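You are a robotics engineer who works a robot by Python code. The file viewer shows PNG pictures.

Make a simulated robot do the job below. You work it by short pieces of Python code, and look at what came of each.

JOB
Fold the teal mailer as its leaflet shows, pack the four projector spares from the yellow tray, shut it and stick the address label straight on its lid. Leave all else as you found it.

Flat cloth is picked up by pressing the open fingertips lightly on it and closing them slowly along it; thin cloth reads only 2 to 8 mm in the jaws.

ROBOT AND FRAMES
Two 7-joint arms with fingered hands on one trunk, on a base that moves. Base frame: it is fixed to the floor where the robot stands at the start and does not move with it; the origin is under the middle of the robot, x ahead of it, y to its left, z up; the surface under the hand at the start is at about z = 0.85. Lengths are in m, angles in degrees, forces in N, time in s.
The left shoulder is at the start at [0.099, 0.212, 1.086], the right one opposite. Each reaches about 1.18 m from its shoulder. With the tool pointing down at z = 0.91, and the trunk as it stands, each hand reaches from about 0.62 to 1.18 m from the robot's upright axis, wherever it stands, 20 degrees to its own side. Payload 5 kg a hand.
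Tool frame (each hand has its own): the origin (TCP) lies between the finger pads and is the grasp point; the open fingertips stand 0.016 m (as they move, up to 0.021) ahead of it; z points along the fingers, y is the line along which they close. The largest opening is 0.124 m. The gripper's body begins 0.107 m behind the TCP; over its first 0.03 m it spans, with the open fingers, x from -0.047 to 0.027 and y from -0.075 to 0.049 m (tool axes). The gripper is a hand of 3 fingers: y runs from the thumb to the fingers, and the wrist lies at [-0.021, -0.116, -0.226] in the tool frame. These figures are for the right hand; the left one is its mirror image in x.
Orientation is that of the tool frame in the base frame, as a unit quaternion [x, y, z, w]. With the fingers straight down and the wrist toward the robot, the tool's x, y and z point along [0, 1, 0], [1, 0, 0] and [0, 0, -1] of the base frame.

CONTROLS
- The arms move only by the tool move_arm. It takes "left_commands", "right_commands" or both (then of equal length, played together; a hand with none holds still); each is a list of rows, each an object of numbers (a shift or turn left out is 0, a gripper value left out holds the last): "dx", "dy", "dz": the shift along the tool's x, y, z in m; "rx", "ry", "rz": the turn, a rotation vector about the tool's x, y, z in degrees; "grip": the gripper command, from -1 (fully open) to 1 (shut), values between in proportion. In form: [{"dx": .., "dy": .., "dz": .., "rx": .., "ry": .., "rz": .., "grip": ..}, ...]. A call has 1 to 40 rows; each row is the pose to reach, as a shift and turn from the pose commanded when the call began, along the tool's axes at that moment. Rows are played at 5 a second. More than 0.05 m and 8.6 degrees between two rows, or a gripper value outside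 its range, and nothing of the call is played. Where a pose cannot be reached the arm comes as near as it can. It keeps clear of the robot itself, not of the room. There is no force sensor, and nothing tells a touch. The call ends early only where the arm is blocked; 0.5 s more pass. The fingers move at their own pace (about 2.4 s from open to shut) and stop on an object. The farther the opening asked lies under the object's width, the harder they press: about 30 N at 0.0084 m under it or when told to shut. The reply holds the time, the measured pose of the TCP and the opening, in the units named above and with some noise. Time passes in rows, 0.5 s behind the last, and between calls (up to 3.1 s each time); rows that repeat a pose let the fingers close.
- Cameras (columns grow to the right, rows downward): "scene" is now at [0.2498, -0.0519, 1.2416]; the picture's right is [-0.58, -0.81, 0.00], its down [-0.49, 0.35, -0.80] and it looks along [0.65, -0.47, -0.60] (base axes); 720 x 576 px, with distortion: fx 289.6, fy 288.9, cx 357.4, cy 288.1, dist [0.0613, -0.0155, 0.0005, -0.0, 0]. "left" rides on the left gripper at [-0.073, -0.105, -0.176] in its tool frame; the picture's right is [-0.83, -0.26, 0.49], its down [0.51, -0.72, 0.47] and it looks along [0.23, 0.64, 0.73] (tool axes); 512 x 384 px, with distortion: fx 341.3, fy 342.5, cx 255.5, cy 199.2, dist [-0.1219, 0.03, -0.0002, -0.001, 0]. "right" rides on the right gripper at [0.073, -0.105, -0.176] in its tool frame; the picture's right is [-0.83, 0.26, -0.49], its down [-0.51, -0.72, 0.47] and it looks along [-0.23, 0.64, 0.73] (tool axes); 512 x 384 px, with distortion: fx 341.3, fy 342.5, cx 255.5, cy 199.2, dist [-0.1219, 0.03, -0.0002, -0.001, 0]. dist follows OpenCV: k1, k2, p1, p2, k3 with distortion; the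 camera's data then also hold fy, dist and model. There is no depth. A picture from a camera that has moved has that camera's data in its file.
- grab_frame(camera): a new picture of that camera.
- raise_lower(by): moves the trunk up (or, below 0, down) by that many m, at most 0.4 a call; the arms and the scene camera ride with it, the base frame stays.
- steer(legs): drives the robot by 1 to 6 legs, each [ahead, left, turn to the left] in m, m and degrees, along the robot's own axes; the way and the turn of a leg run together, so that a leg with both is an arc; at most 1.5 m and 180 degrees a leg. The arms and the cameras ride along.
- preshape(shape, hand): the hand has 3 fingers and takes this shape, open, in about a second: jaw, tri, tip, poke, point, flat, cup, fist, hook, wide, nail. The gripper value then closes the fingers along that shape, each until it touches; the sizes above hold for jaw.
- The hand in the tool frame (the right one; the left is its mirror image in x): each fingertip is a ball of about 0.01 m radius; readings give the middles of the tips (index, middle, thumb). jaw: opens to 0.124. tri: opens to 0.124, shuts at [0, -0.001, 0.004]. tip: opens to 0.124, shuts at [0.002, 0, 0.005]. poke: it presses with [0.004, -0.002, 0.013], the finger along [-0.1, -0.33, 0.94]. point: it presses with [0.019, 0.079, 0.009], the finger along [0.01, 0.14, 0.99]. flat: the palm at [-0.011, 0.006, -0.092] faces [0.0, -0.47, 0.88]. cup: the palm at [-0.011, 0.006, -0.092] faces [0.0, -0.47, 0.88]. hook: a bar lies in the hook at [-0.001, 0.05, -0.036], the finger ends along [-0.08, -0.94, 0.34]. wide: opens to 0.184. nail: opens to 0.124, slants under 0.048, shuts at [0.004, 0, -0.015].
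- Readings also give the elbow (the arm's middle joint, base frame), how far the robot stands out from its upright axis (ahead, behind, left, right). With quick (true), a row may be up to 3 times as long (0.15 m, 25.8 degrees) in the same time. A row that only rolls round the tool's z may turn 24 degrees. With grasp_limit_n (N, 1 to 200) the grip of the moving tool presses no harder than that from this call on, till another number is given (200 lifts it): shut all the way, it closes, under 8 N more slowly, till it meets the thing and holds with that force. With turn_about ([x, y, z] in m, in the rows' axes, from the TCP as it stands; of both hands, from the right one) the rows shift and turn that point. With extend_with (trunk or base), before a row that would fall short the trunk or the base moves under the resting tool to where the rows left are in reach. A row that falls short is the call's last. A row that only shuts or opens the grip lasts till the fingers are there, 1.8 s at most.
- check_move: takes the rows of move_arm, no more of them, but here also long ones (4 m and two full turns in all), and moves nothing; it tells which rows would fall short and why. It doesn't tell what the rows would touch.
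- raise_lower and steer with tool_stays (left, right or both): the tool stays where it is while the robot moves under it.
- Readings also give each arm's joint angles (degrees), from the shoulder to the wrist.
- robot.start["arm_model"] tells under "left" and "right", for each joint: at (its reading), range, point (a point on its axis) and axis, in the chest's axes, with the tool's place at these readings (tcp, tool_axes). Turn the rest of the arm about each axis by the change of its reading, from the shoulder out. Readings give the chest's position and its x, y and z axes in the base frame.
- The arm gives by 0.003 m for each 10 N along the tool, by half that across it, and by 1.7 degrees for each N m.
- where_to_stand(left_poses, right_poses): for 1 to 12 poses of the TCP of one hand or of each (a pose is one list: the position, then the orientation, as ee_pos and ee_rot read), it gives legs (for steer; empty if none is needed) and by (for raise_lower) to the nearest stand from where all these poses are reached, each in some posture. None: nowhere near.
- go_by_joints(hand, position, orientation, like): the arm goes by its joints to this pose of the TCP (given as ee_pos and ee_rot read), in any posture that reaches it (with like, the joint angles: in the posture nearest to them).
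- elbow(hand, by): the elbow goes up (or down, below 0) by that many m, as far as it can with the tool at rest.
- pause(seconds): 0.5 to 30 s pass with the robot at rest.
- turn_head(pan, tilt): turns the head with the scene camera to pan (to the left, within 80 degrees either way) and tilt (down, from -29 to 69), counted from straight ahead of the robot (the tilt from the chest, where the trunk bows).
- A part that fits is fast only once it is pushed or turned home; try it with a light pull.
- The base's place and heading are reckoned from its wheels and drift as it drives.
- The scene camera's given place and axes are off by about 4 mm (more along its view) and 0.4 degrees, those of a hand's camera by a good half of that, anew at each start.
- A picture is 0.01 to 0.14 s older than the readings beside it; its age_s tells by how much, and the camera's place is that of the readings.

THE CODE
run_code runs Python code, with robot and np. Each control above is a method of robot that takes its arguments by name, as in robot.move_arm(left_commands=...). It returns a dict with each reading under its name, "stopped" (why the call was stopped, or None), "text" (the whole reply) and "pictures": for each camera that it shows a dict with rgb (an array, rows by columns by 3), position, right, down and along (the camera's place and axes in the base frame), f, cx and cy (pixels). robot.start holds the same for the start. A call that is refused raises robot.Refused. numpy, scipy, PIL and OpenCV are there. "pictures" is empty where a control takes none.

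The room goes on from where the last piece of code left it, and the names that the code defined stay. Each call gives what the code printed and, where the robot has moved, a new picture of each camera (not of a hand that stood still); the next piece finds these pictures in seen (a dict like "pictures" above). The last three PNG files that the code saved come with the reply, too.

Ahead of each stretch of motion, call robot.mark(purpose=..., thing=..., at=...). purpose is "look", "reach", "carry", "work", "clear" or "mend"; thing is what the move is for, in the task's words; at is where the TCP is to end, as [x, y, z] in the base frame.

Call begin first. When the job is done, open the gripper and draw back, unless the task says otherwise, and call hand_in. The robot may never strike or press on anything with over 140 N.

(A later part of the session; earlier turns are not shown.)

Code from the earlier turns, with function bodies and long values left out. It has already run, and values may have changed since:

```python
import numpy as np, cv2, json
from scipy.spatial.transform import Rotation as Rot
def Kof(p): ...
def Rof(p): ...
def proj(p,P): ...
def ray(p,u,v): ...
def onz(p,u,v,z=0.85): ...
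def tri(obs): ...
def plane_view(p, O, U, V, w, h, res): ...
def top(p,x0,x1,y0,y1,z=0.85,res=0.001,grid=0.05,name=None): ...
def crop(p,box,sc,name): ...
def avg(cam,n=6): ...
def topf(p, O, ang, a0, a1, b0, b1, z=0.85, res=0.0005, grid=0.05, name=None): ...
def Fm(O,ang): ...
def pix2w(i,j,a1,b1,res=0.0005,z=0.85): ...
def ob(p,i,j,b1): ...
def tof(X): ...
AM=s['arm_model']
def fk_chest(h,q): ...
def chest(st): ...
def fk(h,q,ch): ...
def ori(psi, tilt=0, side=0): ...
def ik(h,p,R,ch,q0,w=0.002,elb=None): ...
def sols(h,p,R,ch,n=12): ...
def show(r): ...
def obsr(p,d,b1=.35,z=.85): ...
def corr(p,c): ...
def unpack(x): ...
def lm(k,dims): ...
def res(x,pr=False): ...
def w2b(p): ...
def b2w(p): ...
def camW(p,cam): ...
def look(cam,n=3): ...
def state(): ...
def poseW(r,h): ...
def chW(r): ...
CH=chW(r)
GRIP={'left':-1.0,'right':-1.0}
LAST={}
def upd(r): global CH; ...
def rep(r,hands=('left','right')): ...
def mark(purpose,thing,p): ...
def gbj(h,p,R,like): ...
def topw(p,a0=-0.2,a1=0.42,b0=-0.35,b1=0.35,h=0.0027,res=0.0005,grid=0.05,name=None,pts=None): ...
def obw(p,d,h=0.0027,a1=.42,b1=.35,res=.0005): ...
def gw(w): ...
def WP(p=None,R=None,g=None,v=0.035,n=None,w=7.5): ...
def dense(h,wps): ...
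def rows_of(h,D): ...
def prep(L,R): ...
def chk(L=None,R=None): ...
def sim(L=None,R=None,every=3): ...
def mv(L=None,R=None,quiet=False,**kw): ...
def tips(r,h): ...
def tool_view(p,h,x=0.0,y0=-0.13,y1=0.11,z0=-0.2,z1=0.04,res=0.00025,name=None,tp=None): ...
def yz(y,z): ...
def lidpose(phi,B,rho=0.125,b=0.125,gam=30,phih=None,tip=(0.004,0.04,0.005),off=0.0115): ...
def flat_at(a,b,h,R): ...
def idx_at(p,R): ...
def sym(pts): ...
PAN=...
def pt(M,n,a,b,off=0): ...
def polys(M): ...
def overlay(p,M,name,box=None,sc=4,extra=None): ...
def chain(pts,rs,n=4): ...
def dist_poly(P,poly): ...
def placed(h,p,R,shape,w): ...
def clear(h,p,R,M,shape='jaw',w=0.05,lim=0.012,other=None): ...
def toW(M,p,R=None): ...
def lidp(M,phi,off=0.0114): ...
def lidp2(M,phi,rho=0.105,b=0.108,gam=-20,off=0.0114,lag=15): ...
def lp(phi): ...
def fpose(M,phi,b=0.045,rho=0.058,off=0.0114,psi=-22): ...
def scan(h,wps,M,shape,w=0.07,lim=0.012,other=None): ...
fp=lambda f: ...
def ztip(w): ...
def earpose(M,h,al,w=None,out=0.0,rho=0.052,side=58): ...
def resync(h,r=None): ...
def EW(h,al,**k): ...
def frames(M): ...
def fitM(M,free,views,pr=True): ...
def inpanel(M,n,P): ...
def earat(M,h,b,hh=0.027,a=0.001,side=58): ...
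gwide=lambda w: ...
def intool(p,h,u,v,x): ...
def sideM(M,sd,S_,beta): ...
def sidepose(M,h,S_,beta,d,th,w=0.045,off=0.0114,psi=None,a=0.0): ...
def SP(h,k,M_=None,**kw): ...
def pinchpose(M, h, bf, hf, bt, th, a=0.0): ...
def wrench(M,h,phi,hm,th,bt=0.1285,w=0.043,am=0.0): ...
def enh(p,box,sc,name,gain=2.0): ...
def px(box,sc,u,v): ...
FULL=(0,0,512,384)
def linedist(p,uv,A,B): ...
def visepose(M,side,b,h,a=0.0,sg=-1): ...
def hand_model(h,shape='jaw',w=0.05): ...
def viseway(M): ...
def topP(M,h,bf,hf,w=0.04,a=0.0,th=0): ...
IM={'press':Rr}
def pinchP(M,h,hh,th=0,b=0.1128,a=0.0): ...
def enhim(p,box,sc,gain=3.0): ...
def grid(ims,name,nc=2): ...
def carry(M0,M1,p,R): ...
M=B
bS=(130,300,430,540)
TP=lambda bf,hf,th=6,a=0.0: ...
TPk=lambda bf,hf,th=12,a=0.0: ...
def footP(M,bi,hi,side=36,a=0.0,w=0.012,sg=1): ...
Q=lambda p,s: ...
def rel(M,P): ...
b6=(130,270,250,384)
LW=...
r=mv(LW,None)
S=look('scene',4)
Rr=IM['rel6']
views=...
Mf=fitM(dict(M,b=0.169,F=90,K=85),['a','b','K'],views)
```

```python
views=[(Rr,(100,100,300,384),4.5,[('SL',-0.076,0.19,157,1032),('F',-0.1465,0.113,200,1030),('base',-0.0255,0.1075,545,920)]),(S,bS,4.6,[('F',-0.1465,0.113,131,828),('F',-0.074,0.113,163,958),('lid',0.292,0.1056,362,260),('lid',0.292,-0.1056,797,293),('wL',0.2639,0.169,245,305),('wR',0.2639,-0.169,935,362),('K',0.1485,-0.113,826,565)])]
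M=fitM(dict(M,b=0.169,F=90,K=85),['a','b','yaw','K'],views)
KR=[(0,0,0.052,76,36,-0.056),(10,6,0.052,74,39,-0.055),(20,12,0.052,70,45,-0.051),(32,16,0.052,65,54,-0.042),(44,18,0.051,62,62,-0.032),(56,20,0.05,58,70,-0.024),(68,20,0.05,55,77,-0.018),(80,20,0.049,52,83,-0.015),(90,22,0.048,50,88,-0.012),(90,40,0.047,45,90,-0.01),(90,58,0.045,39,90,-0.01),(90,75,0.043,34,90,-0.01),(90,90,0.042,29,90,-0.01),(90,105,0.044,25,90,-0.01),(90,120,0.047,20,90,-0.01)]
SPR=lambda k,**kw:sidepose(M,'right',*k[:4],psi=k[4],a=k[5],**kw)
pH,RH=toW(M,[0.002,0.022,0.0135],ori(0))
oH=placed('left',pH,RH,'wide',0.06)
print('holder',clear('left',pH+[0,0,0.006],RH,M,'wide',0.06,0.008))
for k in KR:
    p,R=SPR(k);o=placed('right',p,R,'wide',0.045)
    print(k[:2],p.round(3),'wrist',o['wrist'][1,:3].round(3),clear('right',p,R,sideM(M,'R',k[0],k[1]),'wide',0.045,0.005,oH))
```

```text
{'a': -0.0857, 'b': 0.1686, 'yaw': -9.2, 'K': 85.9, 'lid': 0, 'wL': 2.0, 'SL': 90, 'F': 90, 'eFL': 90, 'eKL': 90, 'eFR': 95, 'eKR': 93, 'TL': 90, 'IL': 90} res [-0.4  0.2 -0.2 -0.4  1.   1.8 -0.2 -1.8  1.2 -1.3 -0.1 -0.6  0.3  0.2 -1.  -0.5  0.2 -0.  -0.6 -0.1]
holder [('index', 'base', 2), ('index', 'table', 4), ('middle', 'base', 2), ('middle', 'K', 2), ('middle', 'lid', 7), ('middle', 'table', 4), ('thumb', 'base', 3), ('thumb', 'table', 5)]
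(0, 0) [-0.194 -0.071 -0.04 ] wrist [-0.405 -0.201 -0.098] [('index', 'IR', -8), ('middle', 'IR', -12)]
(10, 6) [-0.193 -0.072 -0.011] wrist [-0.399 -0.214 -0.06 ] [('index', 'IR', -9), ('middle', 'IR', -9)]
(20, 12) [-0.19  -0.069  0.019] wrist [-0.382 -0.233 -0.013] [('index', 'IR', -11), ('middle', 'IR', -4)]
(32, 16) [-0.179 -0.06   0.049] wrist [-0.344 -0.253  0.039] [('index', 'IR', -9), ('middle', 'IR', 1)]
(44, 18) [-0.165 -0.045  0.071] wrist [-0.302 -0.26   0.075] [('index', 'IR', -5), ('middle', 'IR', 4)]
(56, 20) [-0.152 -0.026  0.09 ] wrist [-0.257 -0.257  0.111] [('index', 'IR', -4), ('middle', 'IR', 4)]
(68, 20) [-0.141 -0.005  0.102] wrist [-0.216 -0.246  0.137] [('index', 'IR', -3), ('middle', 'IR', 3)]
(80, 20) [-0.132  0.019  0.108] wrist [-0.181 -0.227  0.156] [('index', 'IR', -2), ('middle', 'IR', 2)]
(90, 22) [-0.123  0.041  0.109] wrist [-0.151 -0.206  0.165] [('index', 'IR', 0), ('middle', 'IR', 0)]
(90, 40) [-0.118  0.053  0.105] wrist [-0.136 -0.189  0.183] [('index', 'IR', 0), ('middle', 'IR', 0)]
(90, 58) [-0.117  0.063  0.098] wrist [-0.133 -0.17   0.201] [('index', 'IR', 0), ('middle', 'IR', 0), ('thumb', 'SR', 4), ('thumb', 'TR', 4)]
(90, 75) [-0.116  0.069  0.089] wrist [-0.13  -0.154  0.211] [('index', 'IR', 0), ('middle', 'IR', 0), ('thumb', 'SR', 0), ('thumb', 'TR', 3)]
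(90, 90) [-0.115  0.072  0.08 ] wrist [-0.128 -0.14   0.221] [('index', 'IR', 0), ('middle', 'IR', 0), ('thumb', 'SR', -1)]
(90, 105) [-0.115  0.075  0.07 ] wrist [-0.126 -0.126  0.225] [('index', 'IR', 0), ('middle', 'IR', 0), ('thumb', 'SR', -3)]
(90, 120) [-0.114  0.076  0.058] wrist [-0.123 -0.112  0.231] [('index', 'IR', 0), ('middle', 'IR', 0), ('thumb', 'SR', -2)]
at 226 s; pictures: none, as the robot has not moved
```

```python
Qb=lambda p,*o:toW(M,p,ori(*o))
g45=gwide(0.045);g60=gwide(0.06)
p0,R0=SPR(KR[0])
RW=[WP(*Qb([0.0,0.05,0.05],0,0,36)),WP(*Qb([-0.015,0.01,0.105],2,8,32)),WP(*Qb([-0.07,-0.06,0.125],10,26,22),g=g45),WP(*Qb([-0.135,-0.16,0.085],22,50,10)),WP(p0+[-0.055,0.005,0.03],toW(M,[0,0,0],ori(32,70))[1]),WP(p0+[-0.04,0,-0.026],R0),WP(p0+[-0.005,0,-0.028],R0)]
pH,RH=toW(M,[-0.001,0.022,0.0135],ori(0))
LW=[WP(n=4),WP(*Qb([0.0,0.125,0.115],-70,6),g=g60),WP(*Qb([-0.008,0.07,0.118],-30,2)),WP(*Qb([-0.004,0.03,0.10],-4,0)),WP(*Qb([-0.001,0.022,0.06],0,0)),WP(*Qb([-0.001,0.022,0.028],0,0)),WP(pH,RH,n=2)]
D,n=prep(LW,RW)
for i in range(n):
    pl,Rl,gl=D['left'][i];pr,Rr_,gr=D['right'][i]
    ol=placed('left',pl,Rl,'wide',0.06)
    print(i,pl.round(3),pr.round(3),clear('left',pl,Rl,M,'wide',0.06,0.005),clear('right',pr,Rr_,dict(M,SR=0),'wide',0.045 if i>6 else 0.012,0.008,ol))
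chk(LW,RW+[WP(*SPR(k)) for k in KR])
```

```text
0 [-0.06   0.316  0.097] [-0.079  0.236  0.04 ] [] []
1 [-0.06   0.316  0.097] [-0.078  0.218  0.05 ] [] []
2 [-0.06   0.316  0.097] [-0.088  0.199  0.077] [] []
3 [-0.06   0.316  0.097] [-0.099  0.181  0.105] [] []
4 [-0.062  0.308  0.103] [-0.121  0.161  0.112] [] []
5 [-0.064  0.3    0.109] [-0.143  0.141  0.118] [] []
6 [-0.066  0.292  0.115] [-0.164  0.121  0.125] [] []
7 [-0.068  0.283  0.115] [-0.184  0.098  0.115] [] []
8 [-0.071  0.274  0.116] [-0.204  0.076  0.105] [] []
9 [-0.074  0.265  0.116] [-0.225  0.054  0.095] [] []
10 [-0.077  0.257  0.117] [-0.245  0.032  0.085] [] []
11 [-0.08   0.248  0.117] [-0.246  0.008  0.061] [] []
12 [-0.082  0.239  0.118] [-0.247 -0.017  0.037] [] []
13 [-0.083  0.229  0.113] [-0.248 -0.041  0.014] [] []
14 [-0.084  0.219  0.109] [-0.249 -0.066 -0.01 ] [] []
15 [-0.084  0.209  0.104] [-0.241 -0.068 -0.038] [] []
16 [-0.085  0.199  0.1  ] [-0.234 -0.071 -0.066] [] []
17 [-0.084  0.195  0.08 ] [-0.216 -0.071 -0.067] [] []
18 [-0.083  0.19   0.06 ] [-0.199 -0.071 -0.068] [] [('middle', 'IR', 5)]
19 [-0.083  0.19   0.028] [-0.199 -0.071 -0.068] [] [('middle', 'IR', 5)]
20 [-0.083  0.19   0.021] [-0.199 -0.071 -0.068] [('index', 'base', 3), ('middle', 'base', 3), ('thumb', 'base', 4)] [('middle', 'IR', 5)]
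21 [-0.083  0.19   0.013] [-0.199 -0.071 -0.068] [('index', 'base', -4), ('index', 'table', -2), ('middle', 'base', -4), ('middle', 'K', 5), ('middle', 'table', -2), ('thumb', 'base', -3), ('thumb', 'table', -1)] [('middle', 'IR', 5)]
38 rows: right hand would fall short: row 31, 32, 33, 34, 35, 36 (row 31: joint 7 at its end (1 is at the shoulder); short by 0.008 m and 2.0 degrees; another posture of the arm reaches the last pose; with extend_with the robot looks for a place from which the rows are in reach)
left fingertips at the last pose, as now bent (base frame): [[0.737, 0.001, 0.859], [0.748, 0.022, 0.858], [0.687, 0.036, 0.859]]
right fingertips at the last pose, as now bent (base frame): [[0.648, -0.057, 0.909], [0.67, -0.069, 0.909], [0.641, -0.089, 0.899]]
at 226 s; pictures: scene
```

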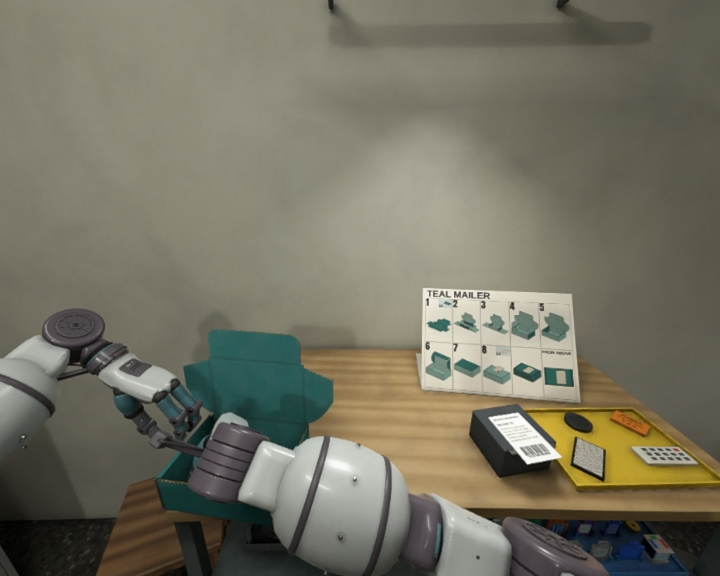

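```python
print(AM['right']['range'],AM['left']['range'])
print(LAST['chest position'],LAST['chest axes'], b2w(LAST['chest position']))
sim(None,RW+[WP(*SPR(k)) for k in KR],2)
for k in [KR[0],KR[4],KR[8],KR[11],KR[14]]:
    p,R=SPR(k);print(k)
    for q,e,m in sols('right',p,R,CH,14): print('   ',q.round(0),e.round(2),round(m))
```

```text
[[-66.0, 170.0], [-23.0, 147.0], [-147.0, 147.0], [2.0, 144.0], [-164.0, 164.0], [-115.0, 115.0], [-172.0, 172.0]] [[-66.0, 170.0], [-23.0, 147.0], [-147.0, 147.0], [2.0, 144.0], [-164.0, 164.0], [-115.0, 115.0], [-172.0, 172.0]]
[0.0524, -0.0183, 1.2407] [[0.8346, -0.2918, -0.4672], [0.33, 0.944, 0.0], [0.4411, -0.1542, 0.8841]] [-0.6962 -0.062   0.3907]
right 0 [-0.079  0.236  0.04 ] [ 79.   9. -70. 104.  15. -76. 101.] e 0.0 0.0 elb [-0.3  -0.31  0.09] wr [-0.22  0.1   0.21]
right 2 [-0.088  0.199  0.077] [ 80.  11. -70. 111.  14. -83. 101.] e 0.0 0.0 elb [-0.29 -0.34  0.1 ] wr [-0.24  0.08  0.25]
right 4 [-0.121  0.161  0.112] [ 83.  14. -73. 120.   7. -93. 101.] e 0.0 0.0 elb [-0.29 -0.35  0.12] wr [-0.3   0.06  0.27]
right 6 [-0.164  0.121  0.125] [  85.   16.  -80.  129.   -3. -101.   99.] e 0.0 0.0 elb [-0.28 -0.38  0.13] wr [-0.37  0.04  0.26]
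right 8 [-0.204  0.076  0.105] [  85.   22.  -92.  136.  -20. -101.   98.] e 0.0 0.0 elb [-0.3  -0.42  0.13] wr [-0.43 -0.    0.2 ]
right 10 [-0.245  0.032  0.085] [  84.   27. -105.  140.  -40. -101.   96.] e 0.0 0.0 elb [-0.32 -0.47  0.13] wr [-0.48 -0.05  0.14]
right 12 [-0.247 -0.017  0.037] [  84.   36. -117.  135.  -60.  -94.  104.] e 0.0 0.0 elb [-0.35 -0.53  0.14] wr [-0.48 -0.12  0.05]
right 14 [-0.249 -0.066 -0.01 ] [  84.   41. -125.  126.  -78.  -91.  113.] e 0.0 0.0 elb [-0.38 -0.57  0.15] wr [-0.47 -0.18 -0.04]
right 16 [-0.234 -0.071 -0.066] [  82.   39. -127.  114.  -86.  -92.  124.] e 0.0 0.0 elb [-0.38 -0.55  0.14] wr [-0.44 -0.2  -0.12]
right 18 [-0.199 -0.071 -0.068] [  84.   38. -126.  111.  -84.  -90.  127.] e 0.0 0.0 elb [-0.37 -0.55  0.14] wr [-0.41 -0.2  -0.13]
right 20 [-0.193 -0.072 -0.011] [  90.   43. -126.  119.  -81.  -84.  126.] e 0.0 0.0 elb [-0.36 -0.58  0.19] wr [-0.4  -0.21 -0.06]
right 22 [-0.184 -0.064  0.034] [ 101.   48. -129.  125.  -77.  -69.  132.] e 0.0 0.0 elb [-0.36 -0.61  0.26] wr [-0.36 -0.24  0.01]
right 24 [-0.172 -0.052  0.06 ] [ 109.   49. -130.  126.  -77.  -57.  139.] e 0.0 0.0 elb [-0.36 -0.62  0.31] wr [-0.32 -0.26  0.06]
right 26 [-0.159 -0.035  0.08 ] [ 116.   49. -131.  124.  -80.  -48.  148.] e 0.0 0.0 elb [-0.35 -0.62  0.35] wr [-0.28 -0.26  0.09]
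right 28 [-0.146 -0.015  0.096] [ 121.   46. -131.  122.  -85.  -40.  159.] e 0.0 0.0 elb [-0.33 -0.6   0.38] wr [-0.24 -0.25  0.12]
right 30 [-0.132  0.019  0.108] [ 131.   37. -137.  117.  -90.  -39.  172.] e 1.6 1.4 elb [-0.29 -0.55  0.44] wr [-0.19 -0.22  0.16]
right 31 [-0.123  0.041  0.109] [ 131.   35. -135.  115.  -90.  -36.  172.] e 5.3 4.9 elb [-0.28 -0.53  0.45] wr [-0.18 -0.2   0.17]
right 32 [-0.118  0.053  0.105] [ 129.   35. -130.  115.  -90.  -26.  172.] e 6.3 5.9 elb [-0.28 -0.53  0.44] wr [-0.17 -0.18  0.18]
right 33 [-0.117  0.063  0.098] [ 125.   36. -122.  114.  -90.  -14.  172.] e 5.2 4.9 elb [-0.28 -0.53  0.41] wr [-0.16 -0.16  0.2 ]
right 34 [-0.116  0.069  0.089] [ 123.   36. -118.  113.  -90.   -5.  172.] e 4.3 4.1 elb [-0.27 -0.53  0.4 ] wr [-0.15 -0.15  0.21]
right 36 [-0.115  0.075  0.07 ] [ 114.   36. -104.  109.  -76.   15.  155.] e 0.0 0.0 elb [-0.27 -0.53  0.34] wr [-0.13 -0.13  0.22]
right 37 [-0.114  0.076  0.058] [ 118.   33. -109.  108.  -80.   16.  162.] e 0.0 0.0 elb [-0.26 -0.51  0.37] wr [-0.12 -0.11  0.23]
(0, 0, 0.052, 76, 36, -0.056)
    [  96.   32. -140.  115.  -75. -101.  128.] [-0.3  -0.51  0.2 ] 7
    [ 50.  46. -80. 115.  80.  59. -54.] [-0.54 -0.59  0.05] 29
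    [ 15.  27. -33. 115.  39.  27. -27.] [-0.75 -0.47 -0.05] 29
    [   3.  -12.   -0.  115.  118.  -39. -123.] [-0.84 -0.17 -0.06] 11
    [  9.  17. -23. 115.   7.  23.  -0.] [-0.8  -0.4  -0.07] 29
    [   4.   -1.   -9.  115.  136.  -29. -136.] [-0.84 -0.26 -0.07] 22
(44, 18, 0.051, 62, 62, -0.032)
    [ 44.  49. -48. 125. -95.  -6. 138.] [-0.57 -0.62  0.06] 19
    [  41.   47.  -44.  125. -103.   -3.  144.] [-0.58 -0.6   0.05] 19
    [  39.   45.  -42.  125. -131.   -1.  172.] [-0.59 -0.6   0.04] 0
    [  39.   45.  -41.  125. -147.   -1. -172.] [-0.59 -0.6   0.04] 0
    [  39.   45.  -41.  125. -161.   -1. -158.] [-0.59 -0.6   0.04] 3
    [ 26.  29. -22. 125. -93.  20. 125.] [-0.66 -0.49 -0.04] 19
    [ 21.  12.  -9. 125. -98.  39. 121.] [-0.7  -0.36 -0.09] 19
    [  20.   -5.    1.  125. -103.   56.  117.] [-0.71 -0.24 -0.1 ] 18
(90, 22, 0.048, 50, 88, -0.012)
    [-48. 147.  43. 112.  80.  38.   5.] [-0.27 -0.52  0.46] 0
    [ -58.  140.   56.  112. -111.  -28. -170.] [-0.29 -0.56  0.39] 2
    [-58. 140.  56. 112.  69.  28.  10.] [-0.29 -0.56  0.39] 7
    [ -58.  140.   56.  112. -112.  -27. -169.] [-0.29 -0.56  0.39] 3
    [-60. 139.  59. 112.  66.  26.  12.] [-0.3  -0.57  0.38] 6
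    [-63. 138.  64. 112.  61.  23.  16.] [-0.31 -0.57  0.36] 3
    [ 116.   42. -116.  112. -120.  -23. -164.] [-0.31 -0.57  0.36] 8
    [ 83.  45. -74. 112. -38.  16. 101.] [-0.38 -0.59  0.18] 32
    [ 71.  41. -59. 112. -63.  24. 121.] [-0.41 -0.56  0.11] 32
    [ 59.  33. -42. 112. 101. -37. -50.] [-0.44 -0.51  0.04] 32
    [ 46.  13. -20. 112.  85. -61. -48.] [-0.5  -0.37 -0.05] 32
(90, 75, 0.043, 34, 90, -0.01)
    [ 127.   34. -123.  110. -124.  -12. -151.] [-0.27 -0.52  0.43] 21
    [-53. 146.  57. 110.  56.  11.  29.] [-0.27 -0.52  0.43] 1
    [-56. 145.  60. 110.  44.   9.  39.] [-0.27 -0.52  0.41] 2
    [ 110.   39. -101.  110.  -49.   10.  125.] [-0.29 -0.55  0.32] 34
    [103.  40. -93. 110. -66.  15. 139.] [-0.31 -0.56  0.28] 33
    [ 75.  34. -57. 110.  88. -39. -31.] [-0.36 -0.52  0.11] 34
    [ 70.  31. -50. 110. -95.  45. 149.] [-0.38 -0.49  0.08] 23
    [  47.  -21.    1.  110. -130.  102.  126.] [-0.5  -0.11 -0.03] 2
    [ 47. -11.  -7. 110.  57. -93. -48.] [-0.49 -0.18 -0.05] 12
    [ 50.   0. -16. 110.  65. -82. -42.] [-0.47 -0.27 -0.05] 23
(90, 120, 0.047, 20, 90, -0.01)
    [ 140.   20. -138.  108. -107.  -12. -156.] [-0.25 -0.42  0.53] 9
    [-62. 147.  71. 108. 100. -16. -18.] [-0.26 -0.51  0.37] 0
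    [ 89.  33. -73. 108. -98.  42. 163.] [-0.31 -0.51  0.19] 9
    [  77.   29.  -58.  108. -104.   53.  160.] [-0.34 -0.48  0.11] 12
    [  72.   26.  -51.  108. -107.   59.  158.] [-0.36 -0.46  0.08] 14
    [  71.   25.  -49.  108. -107.   61.  157.] [-0.36 -0.45  0.07] 15
    [ 65.  20. -42. 108.  69. -68. -26.] [-0.38 -0.41  0.03] 36
    [  60.   13.  -33.  108. -116.   76.  151.] [-0.4  -0.36 -0.  ] 21
at 226 s; pictures: none, as the robot has not moved
```

```python
def simq(h,wps,q=None):
    q=np.array(LAST[h+'_joint angles'] if q is None else q,float);out=[]
    for p,Rm,g in dense(h,wps):
        q,e,a,pts=ik(h,p,Rm,CH,q,w=0.02);out.append((q.copy(),e,pts[3]))
    return out
def mkKR(ths,pss):
    return [(k[0],k[1],k[2],t,s,k[5]) for k,t,s in zip(KR,ths,pss)]
def mkRW(K_):
    p0,R0=SPR(K_[0]);ps,th=K_[0][4],K_[0][3]
    return [WP(*Qb([0.0,0.05,0.05],0,0,36)),WP(*Qb([-0.015,0.01,0.105],2,8,32)),WP(*Qb([-0.07,-0.06,0.125],ps*.3,th*.34,22),g=g45),WP(*Qb([-0.135,-0.16,0.085],ps*.6,th*.66,10)),WP(p0+[-0.055,0.005,0.03],toW(M,[0,0,0],ori(ps*.9,th*.92))[1]),WP(p0+[-0.04,0,-0.026],R0),WP(p0+[-0.005,0,-0.028],R0)]
for name,ths,pss in [('A',[70,66,62,56,50,44,40,38,38,36,34,32,28,24,20],[20,20,22,26,32,40,48,58,68,76,83,88,90,90,90]),('B',[62,58,54,48,42,36,32,30,30,30,30,28,26,23,20],[25,25,25,28,32,38,46,56,66,76,84,90,90,90,90]),('C',[62,60,56,52,48,44,40,36,34,32,30,28,26,23,20],[10,10,12,15,20,26,33,41,50,58,66,74,82,88,90])]:
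    K_=mkKR(ths,pss);W_=mkRW(K_)+[WP(*SPR(k)) for k in K_]
    o=simq('right',W_);print(name,len(o),'max e',round(max(x[1] for x in o)*1000,1))
    for x in o[-20::3]+o[-1:]: print('   ',x[0].round(0),x[2].round(2))
    chk(None,W_)
```

```text
A 40 max e 0.0
    [  90.   34. -126.  125.  -62. -103.  110.] [-0.33 -0.52  0.17]
    [ 102.   39. -122.  137.  -41.  -88.  107.] [-0.31 -0.55  0.26]
    [ 113.   42. -120.  138.  -25.  -69.  107.] [-0.31 -0.57  0.33]
    [ 122.   42. -120.  134.  -18.  -48.  107.] [-0.3  -0.57  0.39]
    [ 122.   42. -118.  126.  -23.  -26.  109.] [-0.3  -0.57  0.39]
    [ 120.   39. -113.  115.  -27.   -3.  109.] [-0.29 -0.55  0.38]
    [ 127.   31. -121.  109.  -25.    5.  112.] [-0.26 -0.5   0.43]
    [ 131.   27. -125.  108.  -24.    4.  114.] [-0.25 -0.47  0.46]
40 rows: every row is in reach
right fingertips at the last pose, as now bent (base frame): [[0.648, -0.057, 0.909], [0.67, -0.069, 0.909], [0.641, -0.089, 0.899]]
B 40 max e 0.0
    [  91.   40. -123.  130.  -56.  -92.  109.] [-0.35 -0.56  0.19]
    [ 106.   42. -115.  140.  -23.  -79.  101.] [-0.32 -0.57  0.29]
    [ 115.   42. -113.  138.   -6.  -63.   97.] [-0.31 -0.57  0.35]
    [ 123.   41. -114.  132.    3.  -42.   92.] [-0.3  -0.57  0.4 ]
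    [ 125.   40. -116.  123.    2.  -20.   88.] [-0.29 -0.56  0.42]
    [ 125.   37. -117.  115.    0.   -2.   86.] [-0.28 -0.54  0.41]
    [ 130.   29. -124.  109.    1.    4.   88.] [-0.25 -0.48  0.45]
    [ 132.   26. -127.  108.    2.    4.   89.] [-0.25 -0.46  0.47]
40 rows: every row is in reach
right fingertips at the last pose, as now bent (base frame): [[0.648, -0.057, 0.909], [0.67, -0.069, 0.909], [0.641, -0.089, 0.899]]
C 41 max e 0.0
    [  79.   35. -107.  132.  -52. -101.   94.] [-0.37 -0.52  0.12]
    [ 91.  38. -98. 139. -24. -85.  89.] [-0.33 -0.54  0.2 ]
    [ 98.  39. -96. 137.  -9. -71.  86.] [-0.31 -0.55  0.24]
    [104.  40. -97. 132.   2. -53.  81.] [-0.3  -0.55  0.28]
    [ 110.   40. -101.  126.   10.  -36.   75.] [-0.3  -0.55  0.32]
    [ 119.   37. -110.  119.   18.  -19.   69.] [-0.28 -0.54  0.37]
    [ 131.   29. -125.  110.   21.    2.   69.] [-0.25 -0.48  0.46]
    [ 133.   26. -129.  108.   22.    4.   70.] [-0.25 -0.46  0.48]
41 rows: every row is in reach
right fingertips at the last pose, as now bent (base frame): [[0.648, -0.057, 0.909], [0.67, -0.069, 0.909], [0.641, -0.089, 0.899]]
at 226 s; pictures: scene
```

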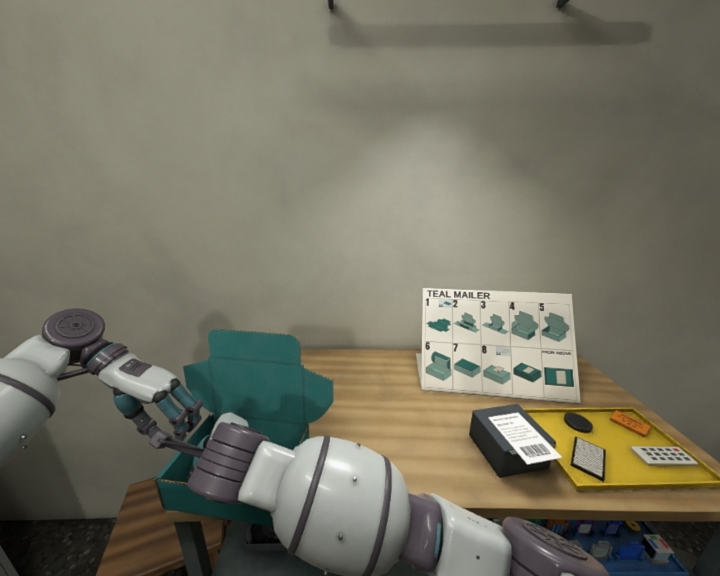

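```python
import inspect
Sx=look('scene');Lx=look('left');Rx=look('right')
overlay(Sx,M,'s.png')
crop(Sx,(0,0,720,576),1.8,'s_full.png')
overlay(Rx,M,'r.png',(0,0,512,384),2.2)
```

```text
s.png box (129, 302, 402, 561) sc 4.247
r.png box (0, 0, 512, 384) sc 2.2
at 226 s; pictures: s.png, s_full.png, r.png
```

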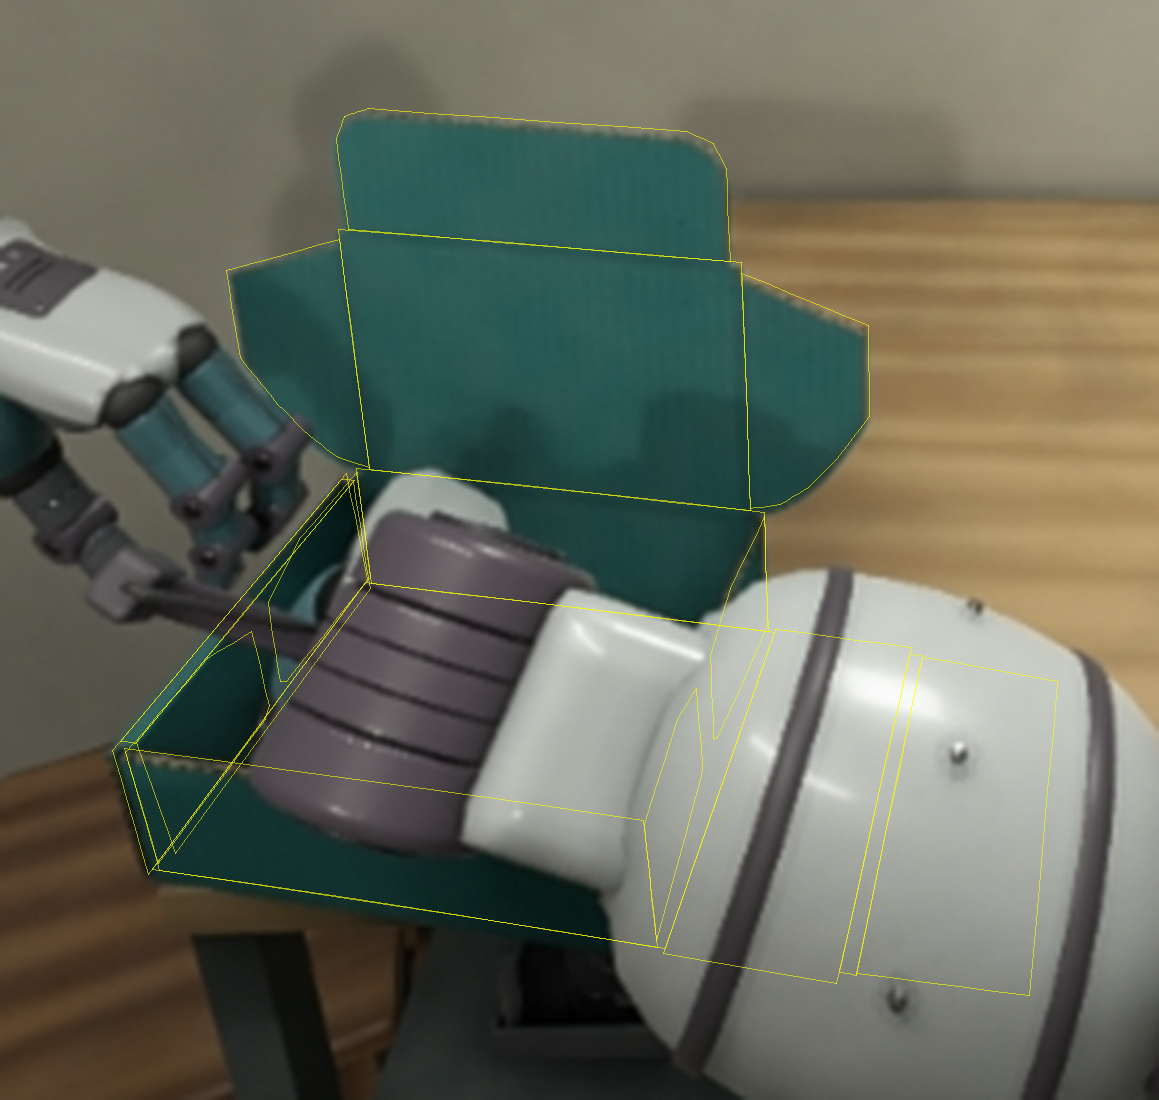

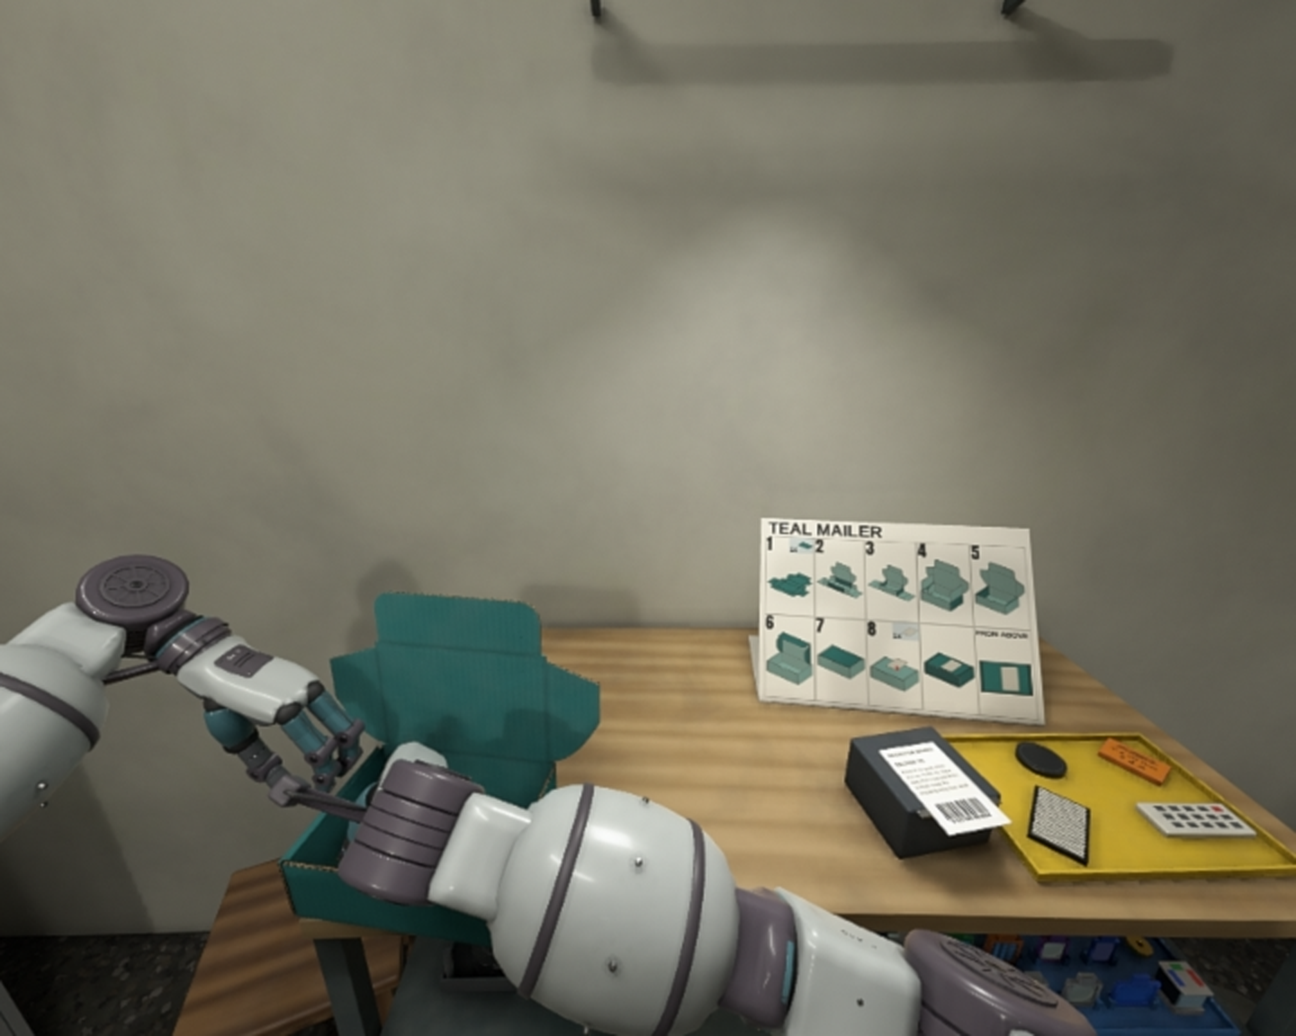

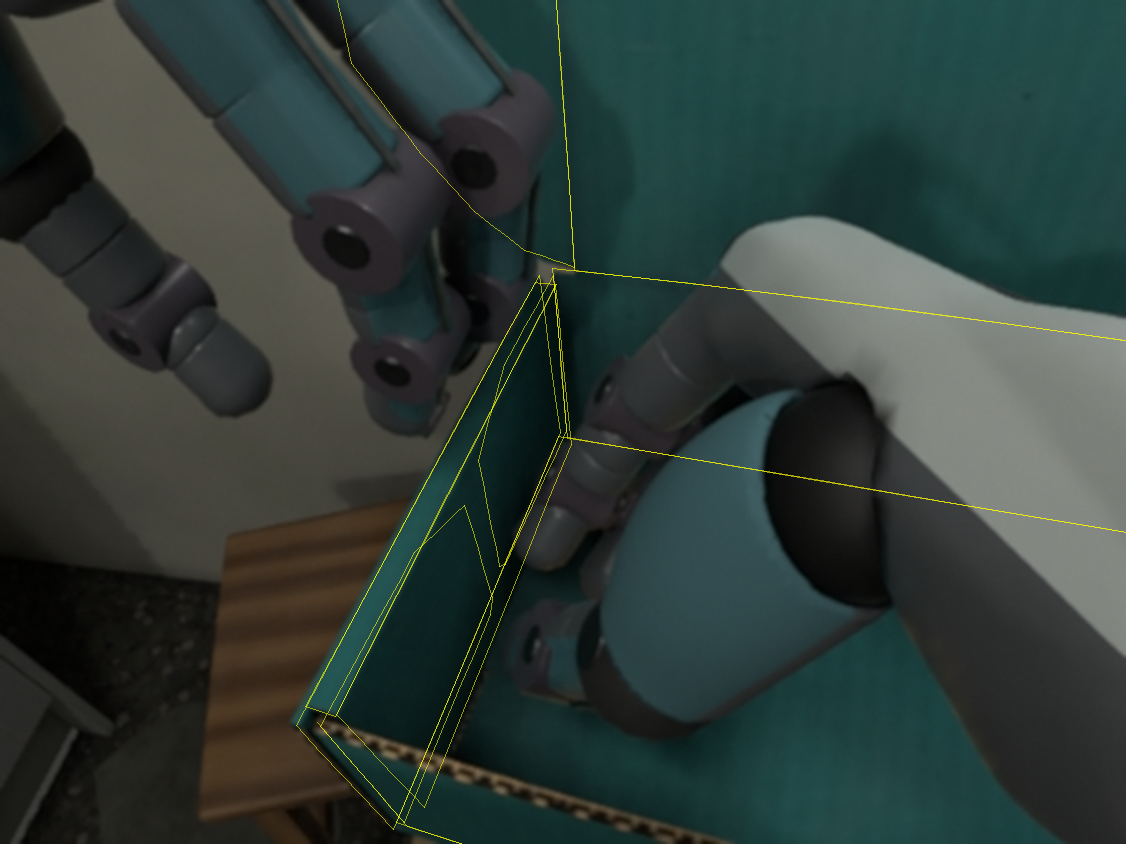

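```python
def showW(W_):
    for w in W_:
        print(None if w['p'] is None else rel(M,w['p']),None if w['R'] is None else Rot.from_matrix(w['R']).as_rotvec(degrees=True).round(0),w['g'],w['v'],w['n'])
showW(LW);print(pH,rel(M,pH),g45,GRIP)
for k,v in PAN.items(): print(k,v[0],v[1],v[2],np.round(v[3],4).tolist())
SETS={'A':([70,66,62,56,50,44,40,38,38,36,34,32,28,24,20],[20,20,22,26,32,40,48,58,68,76,83,88,90,90,90]),
'B':([62,58,54,48,42,36,32,30,30,30,30,28,26,23,20],[25,25,25,28,32,38,46,56,66,76,84,90,90,90,90]),
'C':([62,60,56,52,48,44,40,36,34,32,30,28,26,23,20],[10,10,12,15,20,26,33,41,50,58,66,74,82,88,90])}
oth=placed('left',pH,RH,'jaw',0.06)
for nm,(ths,pss) in SETS.items():
    K_=mkKR(ths,pss);print(nm)
    for k in K_:
        p,R=SPR(k);print('  ',k,rel(M,p).round(3),clear('right',p,R,sideM(M,'R',k[0],k[1]),'jaw',0.045,0.006,oth))
```

```text
None None None 0.035 4
[0.    0.125 0.115] [173.  16.   1.] 0.34782608695652173 0.035 None
[-0.008  0.07   0.118] [161.  76.   1.] None 0.035 None
[-0.004  0.03   0.1  ] [141. 112.   0.] None 0.035 None
[-0.001  0.022  0.06 ] [137. 117.   0.] None 0.035 None
[-0.001  0.022  0.028] [137. 117.   0.] None 0.035 None
[-0.001   0.022   0.0135] [137. 117.   0.] None 0.035 2
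[-0.0832  0.1905  0.0135] [-0.001   0.022   0.0135] 0.5108695652173914 {'left': 0.5652173913043478, 'right': 0.8695652173913043}
base None None None [[-0.074, 0.1165], [0.074, 0.1165], [0.074, -0.1165], [-0.074, -0.1165]]
F base (-0.074, 0) (-1, 0) [[-0.074, 0.113], [-0.1465, 0.113], [-0.1465, -0.113], [-0.074, -0.113]]
K base (0.074, 0) (1, 0) [[0.074, 0.113], [0.1485, 0.113], [0.1485, -0.113], [0.074, -0.113]]
lid K (0.1485, 0) (1, 0) [[0.1485, 0.1056], [0.292, 0.1056], [0.292, -0.1056], [0.1485, -0.1056]]
tuck lid (0.292, 0) (1, 0) [[0.292, 0.1], [0.342, 0.1], [0.355, 0.094], [0.36, 0.081], [0.36, -0.081], [0.355, -0.094], [0.342, -0.1], [0.292, -0.1]]
eFL F (0, 0.113) (0, 1) [[-0.078, 0.113], [-0.078, 0.179], [-0.082, 0.183], [-0.1294, 0.183], [-0.1425, 0.158], [-0.1445, 0.113]]
eKL K (0, 0.113) (0, 1) [[0.078, 0.113], [0.078, 0.179], [0.082, 0.183], [0.1294, 0.183], [0.1435, 0.158], [0.146, 0.113]]
SL base (0, 0.1165) (0, 1) [[-0.076, 0.1165], [-0.076, 0.19], [0.076, 0.19], [0.076, 0.1165]]
TL SL (0, 0.19) (0, 1) [[-0.072, 0.19], [-0.072, 0.197], [0.072, 0.197], [0.072, 0.19]]
IL TL (0, 0.197) (0, 1) [[-0.0715, 0.197], [-0.0686, 0.2675], [0.0686, 0.2675], [0.0715, 0.197]]
wL lid (0, 0.1056) (0, 1) [[0.1498, 0.1056], [0.1545, 0.122], [0.167, 0.137], [0.1855, 0.152], [0.2125, 0.169], [0.2639, 0.169], [0.286, 0.1056]]
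eFR F (0, -0.113) (0, -1) [[-0.078, -0.113], [-0.078, -0.179], [-0.082, -0.183], [-0.1294, -0.183], [-0.1425, -0.158], [-0.1445, -0.113]]
eKR K (0, -0.113) (0, -1) [[0.078, -0.113], [0.078, -0.179], [0.082, -0.183], [0.1294, -0.183], [0.1435, -0.158], [0.146, -0.113]]
SR base (0, -0.1165) (0, -1) [[-0.076, -0.1165], [-0.076, -0.19], [0.076, -0.19], [0.076, -0.1165]]
TR SR (0, -0.19) (0, -1) [[-0.072, -0.19], [-0.072, -0.197], [0.072, -0.197], [0.072, -0.19]]
IR TR (0, -0.197) (0, -1) [[-0.0715, -0.197], [-0.0686, -0.2675], [0.0686, -0.2675], [0.0715, -0.197]]
wR lid (0, -0.1056) (0, -1) [[0.1498, -0.1056], [0.1545, -0.122], [0.167, -0.137], [0.1855, -0.152], [0.2125, -0.169], [0.2639, -0.169], [0.286, -0.1056]]
A
   (0, 0, 0.052, 70, 20, -0.056) [-0.072 -0.251 -0.039] [('index', 'IR', -10), ('middle', 'IR', -11)]
   (10, 6, 0.052, 66, 20, -0.055) [-0.073 -0.252 -0.008] [('index', 'IR', -11), ('middle', 'IR', -10)]
   (20, 12, 0.052, 62, 22, -0.051) [-0.071 -0.246  0.021] [('index', 'IR', -11), ('middle', 'IR', -6)]
   (32, 16, 0.052, 56, 26, -0.042) [-0.064 -0.234  0.052] [('index', 'IR', -11), ('middle', 'IR', -1)]
   (44, 18, 0.051, 50, 32, -0.032) [-0.055 -0.218  0.076] [('index', 'IR', -12), ('middle', 'IR', 3)]
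   (56, 20, 0.05, 44, 40, -0.024) [-0.047 -0.198  0.096] [('index', 'IR', -10)]
   (68, 20, 0.05, 40, 48, -0.018) [-0.039 -0.177  0.109] [('index', 'IR', -8)]
   (80, 20, 0.049, 38, 58, -0.015) [-0.033 -0.154  0.115] [('index', 'IR', -7)]
   (90, 22, 0.048, 38, 68, -0.012) [-0.026 -0.133  0.114] [('index', 'IR', -4), ('middle', 'IR', 4)]
   (90, 40, 0.047, 36, 76, -0.01) [-0.02 -0.12  0.11] [('index', 'IR', -2), ('middle', 'IR', 2)]
   (90, 58, 0.045, 34, 83, -0.01) [-0.017 -0.11   0.1  ] [('index', 'IR', -1), ('middle', 'IR', 1)]
   (90, 75, 0.043, 32, 88, -0.01) [-0.015 -0.104  0.09 ] [('index', 'IR', 0), ('middle', 'IR', 0), ('thumb', 'SR', 1), ('thumb', 'TR', 3)]
   (90, 90, 0.042, 28, 90, -0.01) [-0.014 -0.101  0.08 ] [('index', 'IR', 0), ('middle', 'IR', 0), ('thumb', 'SR', 0), ('thumb', 'TR', 6)]
   (90, 105, 0.044, 24, 90, -0.01) [-0.014 -0.097  0.07 ] [('index', 'IR', 0), ('middle', 'IR', 0), ('thumb', 'SR', -3)]
   (90, 120, 0.047, 20, 90, -0.01) [-0.014 -0.096  0.058] [('index', 'IR', 0), ('middle', 'IR', 0), ('thumb', 'SR', -2)]
B
   (0, 0, 0.052, 62, 25, -0.056) [-0.075 -0.254 -0.036] [('index', 'IR', -11), ('middle', 'IR', -10)]
   (10, 6, 0.052, 58, 25, -0.055) [-0.076 -0.255 -0.006] [('index', 'IR', -10), ('middle', 'IR', -10)]
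   (20, 12, 0.052, 54, 25, -0.051) [-0.074 -0.249  0.024] [('index', 'IR', -11), ('middle', 'IR', -7)]
   (32, 16, 0.052, 48, 28, -0.042) [-0.066 -0.236  0.055] [('index', 'IR', -11), ('middle', 'IR', -2)]
   (44, 18, 0.051, 42, 32, -0.032) [-0.057 -0.219  0.08 ] [('index', 'IR', -11), ('middle', 'IR', 1)]
   (56, 20, 0.05, 36, 38, -0.024) [-0.049 -0.199  0.099] [('index', 'IR', -12), ('middle', 'IR', 5)]
   (68, 20, 0.05, 32, 46, -0.018) [-0.042 -0.178  0.113] [('index', 'IR', -9)]
   (80, 20, 0.049, 30, 56, -0.015) [-0.035 -0.155  0.119] [('index', 'IR', -7)]
   (90, 22, 0.048, 30, 66, -0.012) [-0.028 -0.134  0.119] [('index', 'IR', -5), ('middle', 'IR', 5)]
   (90, 40, 0.047, 30, 76, -0.01) [-0.021 -0.122  0.113] [('index', 'IR', -2), ('middle', 'IR', 2)]
   (90, 58, 0.045, 30, 84, -0.01) [-0.017 -0.111  0.103] [('index', 'IR', -1), ('middle', 'IR', 1)]
   (90, 75, 0.043, 28, 90, -0.01) [-0.014 -0.105  0.092] [('index', 'IR', 0), ('middle', 'IR', 0), ('thumb', 'SR', 4), ('thumb', 'TR', 4)]
   (90, 90, 0.042, 26, 90, -0.01) [-0.014 -0.101  0.082] [('index', 'IR', 0), ('middle', 'IR', 0), ('thumb', 'SR', 1), ('thumb', 'TR', 5)]
   (90, 105, 0.044, 23, 90, -0.01) [-0.014 -0.097  0.071] [('index', 'IR', 0), ('middle', 'IR', 0), ('thumb', 'SR', -2)]
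   (90, 120, 0.047, 20, 90, -0.01) [-0.014 -0.096  0.058] [('index', 'IR', 0), ('middle', 'IR', 0), ('thumb', 'SR', -2)]
C
   (0, 0, 0.052, 62, 10, -0.056) [-0.076 -0.249 -0.036] [('index', 'IR', -11), ('middle', 'IR', -10)]
   (10, 6, 0.052, 60, 10, -0.055) [-0.076 -0.249 -0.006] [('index', 'IR', -11), ('middle', 'IR', -10)]
   (20, 12, 0.052, 56, 12, -0.051) [-0.074 -0.243  0.023] [('index', 'IR', -10), ('middle', 'IR', -8)]
   (32, 16, 0.052, 52, 15, -0.042) [-0.066 -0.23   0.053] [('index', 'IR', -11), ('middle', 'IR', -2)]
   (44, 18, 0.051, 48, 20, -0.032) [-0.057 -0.213  0.077] [('index', 'IR', -11), ('middle', 'IR', 3)]
   (56, 20, 0.05, 44, 26, -0.024) [-0.05  -0.192  0.096] [('index', 'IR', -11)]
   (68, 20, 0.05, 40, 33, -0.018) [-0.044 -0.171  0.109] [('index', 'IR', -10)]
   (80, 20, 0.049, 36, 41, -0.015) [-0.039 -0.148  0.116] [('index', 'IR', -9)]
   (90, 22, 0.048, 34, 50, -0.012) [-0.034 -0.128  0.116] [('index', 'IR', -7)]
   (90, 40, 0.047, 32, 58, -0.01) [-0.029 -0.116  0.112] [('index', 'IR', -5), ('middle', 'IR', 5)]
   (90, 58, 0.045, 30, 66, -0.01) [-0.026 -0.108  0.103] [('index', 'IR', -3), ('middle', 'IR', 3), ('thumb', 'SR', 6), ('thumb', 'TR', 6)]
   (90, 75, 0.043, 28, 74, -0.01) [-0.022 -0.102  0.092] [('index', 'IR', -1), ('middle', 'IR', 1), ('thumb', 'SR', 0), ('thumb', 'TR', 1)]
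   (90, 90, 0.042, 26, 82, -0.01) [-0.018 -0.1    0.082] [('index', 'IR', 0), ('middle', 'IR', 0), ('thumb', 'SR', -1), ('thumb', 'TR', 4)]
   (90, 105, 0.044, 23, 88, -0.01) [-0.015 -0.097  0.071] [('index', 'IR', 0), ('middle', 'IR', 0), ('thumb', 'SR', -2)]
   (90, 120, 0.047, 20, 90, -0.01) [-0.014 -0.096  0.058] [('index', 'IR', 0), ('middle', 'IR', 0), ('thumb', 'SR', -2)]
at 226 s; pictures: none, as the robot has not moved
```

```python
for nm in 'BC':
    K_=mkKR(*SETS[nm]);RW=mkRW(K_)
    path=RW+[WP(*SPR(k)) for k in K_]+[WP(*pinchP(M,'right',0.045,8,0.108)),WP(*pinchP(M,'right',0.025))]
    o=simq('right',path);print(nm,len(o),len(dense('right',RW)))
    for i,(q,e,el) in enumerate(o):
        if i%3==0 or i==len(o)-1 or e>0.002: print('  ',i,q.round(0),round(e*1000,1),el.round(2))
    scan('right',RW,M,'jaw',0.03,0.008)
    chk(LW,path)
print([ (j['range']) for j in robot.start['arm_model']['right']['joints']] if 'joints' in robot.start['arm_model']['right'] else robot.start['arm_model']['right'].keys())
```

```text
B 44 19
   0 [ 79.   9. -70. 104.  15. -76. 101.] 0.0 [-0.3  -0.31  0.09]
   3 [ 82.  12. -70. 115.  12. -89. 101.] 0.0 [-0.29 -0.34  0.11]
   6 [  85.   15.  -78.  128.    2. -103.   99.] 0.0 [-0.28 -0.37  0.13]
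   9 [  85.   22.  -94.  138.  -19. -108.   97.] 0.0 [-0.3  -0.42  0.13]
   12 [  85.   31. -113.  139.  -44. -104.   99.] 0.0 [-0.33 -0.5   0.14]
   15 [  84.   37. -125.  129.  -63.  -98.  107.] 0.0 [-0.36 -0.54  0.15]
   18 [  85.   37. -125.  121.  -64.  -94.  114.] 0.0 [-0.35 -0.54  0.15]
   21 [  94.   40. -121.  135.  -48.  -91.  106.] 0.0 [-0.34 -0.56  0.21]
   24 [ 109.   42. -114.  140.  -17.  -74.  100.] 0.0 [-0.31 -0.57  0.31]
   27 [ 119.   42. -113.  137.   -1.  -57.   95.] 0.0 [-0.3  -0.57  0.37]
   30 [ 124.   41. -115.  129.    3.  -35.   91.] 0.0 [-0.3  -0.56  0.41]
   33 [ 126.   39. -117.  120.    2.  -13.   88.] 0.0 [-0.29 -0.55  0.42]
   36 [ 126.   34. -119.  110.   -0.    6.   86.] 0.0 [-0.27 -0.52  0.43]
   39 [ 132.   26. -127.  108.    2.    4.   89.] 0.0 [-0.25 -0.46  0.47]
   42 [ 145.   12. -142.  105.    6.    8.   98.] 0.0 [-0.25 -0.35  0.57]
   43 [ 146.    8. -145.  103.    7.    9.  100.] 0.0 [-0.25 -0.32  0.58]
right 18 [('middle', 'IR', 2)]
44 rows: every row is in reach
left fingertips at the last pose, as now bent (base frame): [[0.737, 0.001, 0.859], [0.748, 0.022, 0.858], [0.687, 0.036, 0.859]]
right fingertips at the last pose, as now bent (base frame): [[0.648, -0.077, 0.873], [0.67, -0.089, 0.873], [0.641, -0.111, 0.874]]
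C 45 19
   0 [ 79.   9. -70. 104.  15. -76. 101.] 0.0 [-0.3  -0.31  0.09]
   3 [ 82.  12. -70. 115.  12. -89. 101.] 0.0 [-0.29 -0.34  0.11]
   6 [  85.   13.  -79.  127.    1. -108.  101.] 0.0 [-0.28 -0.35  0.13]
   9 [  78.   17.  -89.  136.  -26. -115.   91.] 0.0 [-0.32 -0.38  0.08]
   12 [  73.   27. -102.  136.  -49. -111.   88.] 0.0 [-0.37 -0.46  0.06]
   15 [  72.   33. -112.  127.  -64. -107.   96.] 0.0 [-0.4  -0.51  0.07]
   18 [  73.   33. -111.  119.  -64. -103.  103.] 0.0 [-0.39 -0.51  0.08]
   21 [  79.   35. -107.  132.  -52. -101.   94.] 0.0 [-0.37 -0.52  0.12]
   24 [ 91.  38. -98. 139. -24. -85.  89.] 0.0 [-0.33 -0.54  0.2 ]
   27 [ 98.  39. -96. 137.  -9. -71.  86.] 0.0 [-0.31 -0.55  0.24]
   30 [104.  40. -97. 132.   2. -53.  81.] 0.0 [-0.3  -0.55  0.28]
   33 [ 110.   40. -101.  126.   10.  -36.   75.] 0.0 [-0.3  -0.55  0.32]
   36 [ 119.   37. -110.  119.   18.  -19.   69.] 0.0 [-0.28 -0.54  0.37]
   39 [ 131.   29. -125.  110.   21.    2.   69.] 0.0 [-0.25 -0.48  0.46]
   42 [ 144.   14. -141.  106.   25.    7.   78.] 0.0 [-0.25 -0.37  0.56]
   44 [ 148.    6. -147.  103.   25.    9.   85.] 0.0 [-0.25 -0.3   0.59]
right 18 [('middle', 'IR', 6)]
45 rows: every row is in reach
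left fingertips at the last pose, as now bent (base frame): [[0.737, 0.001, 0.859], [0.748, 0.022, 0.858], [0.687, 0.036, 0.859]]
right fingertips at the last pose, as now bent (base frame): [[0.648, -0.077, 0.873], [0.67, -0.089, 0.873], [0.641, -0.111, 0.874]]
dict_keys(['at', 'range', 'point', 'axis', 'slides', 'tcp', 'tool_axes'])
at 226 s; pictures: scene
```

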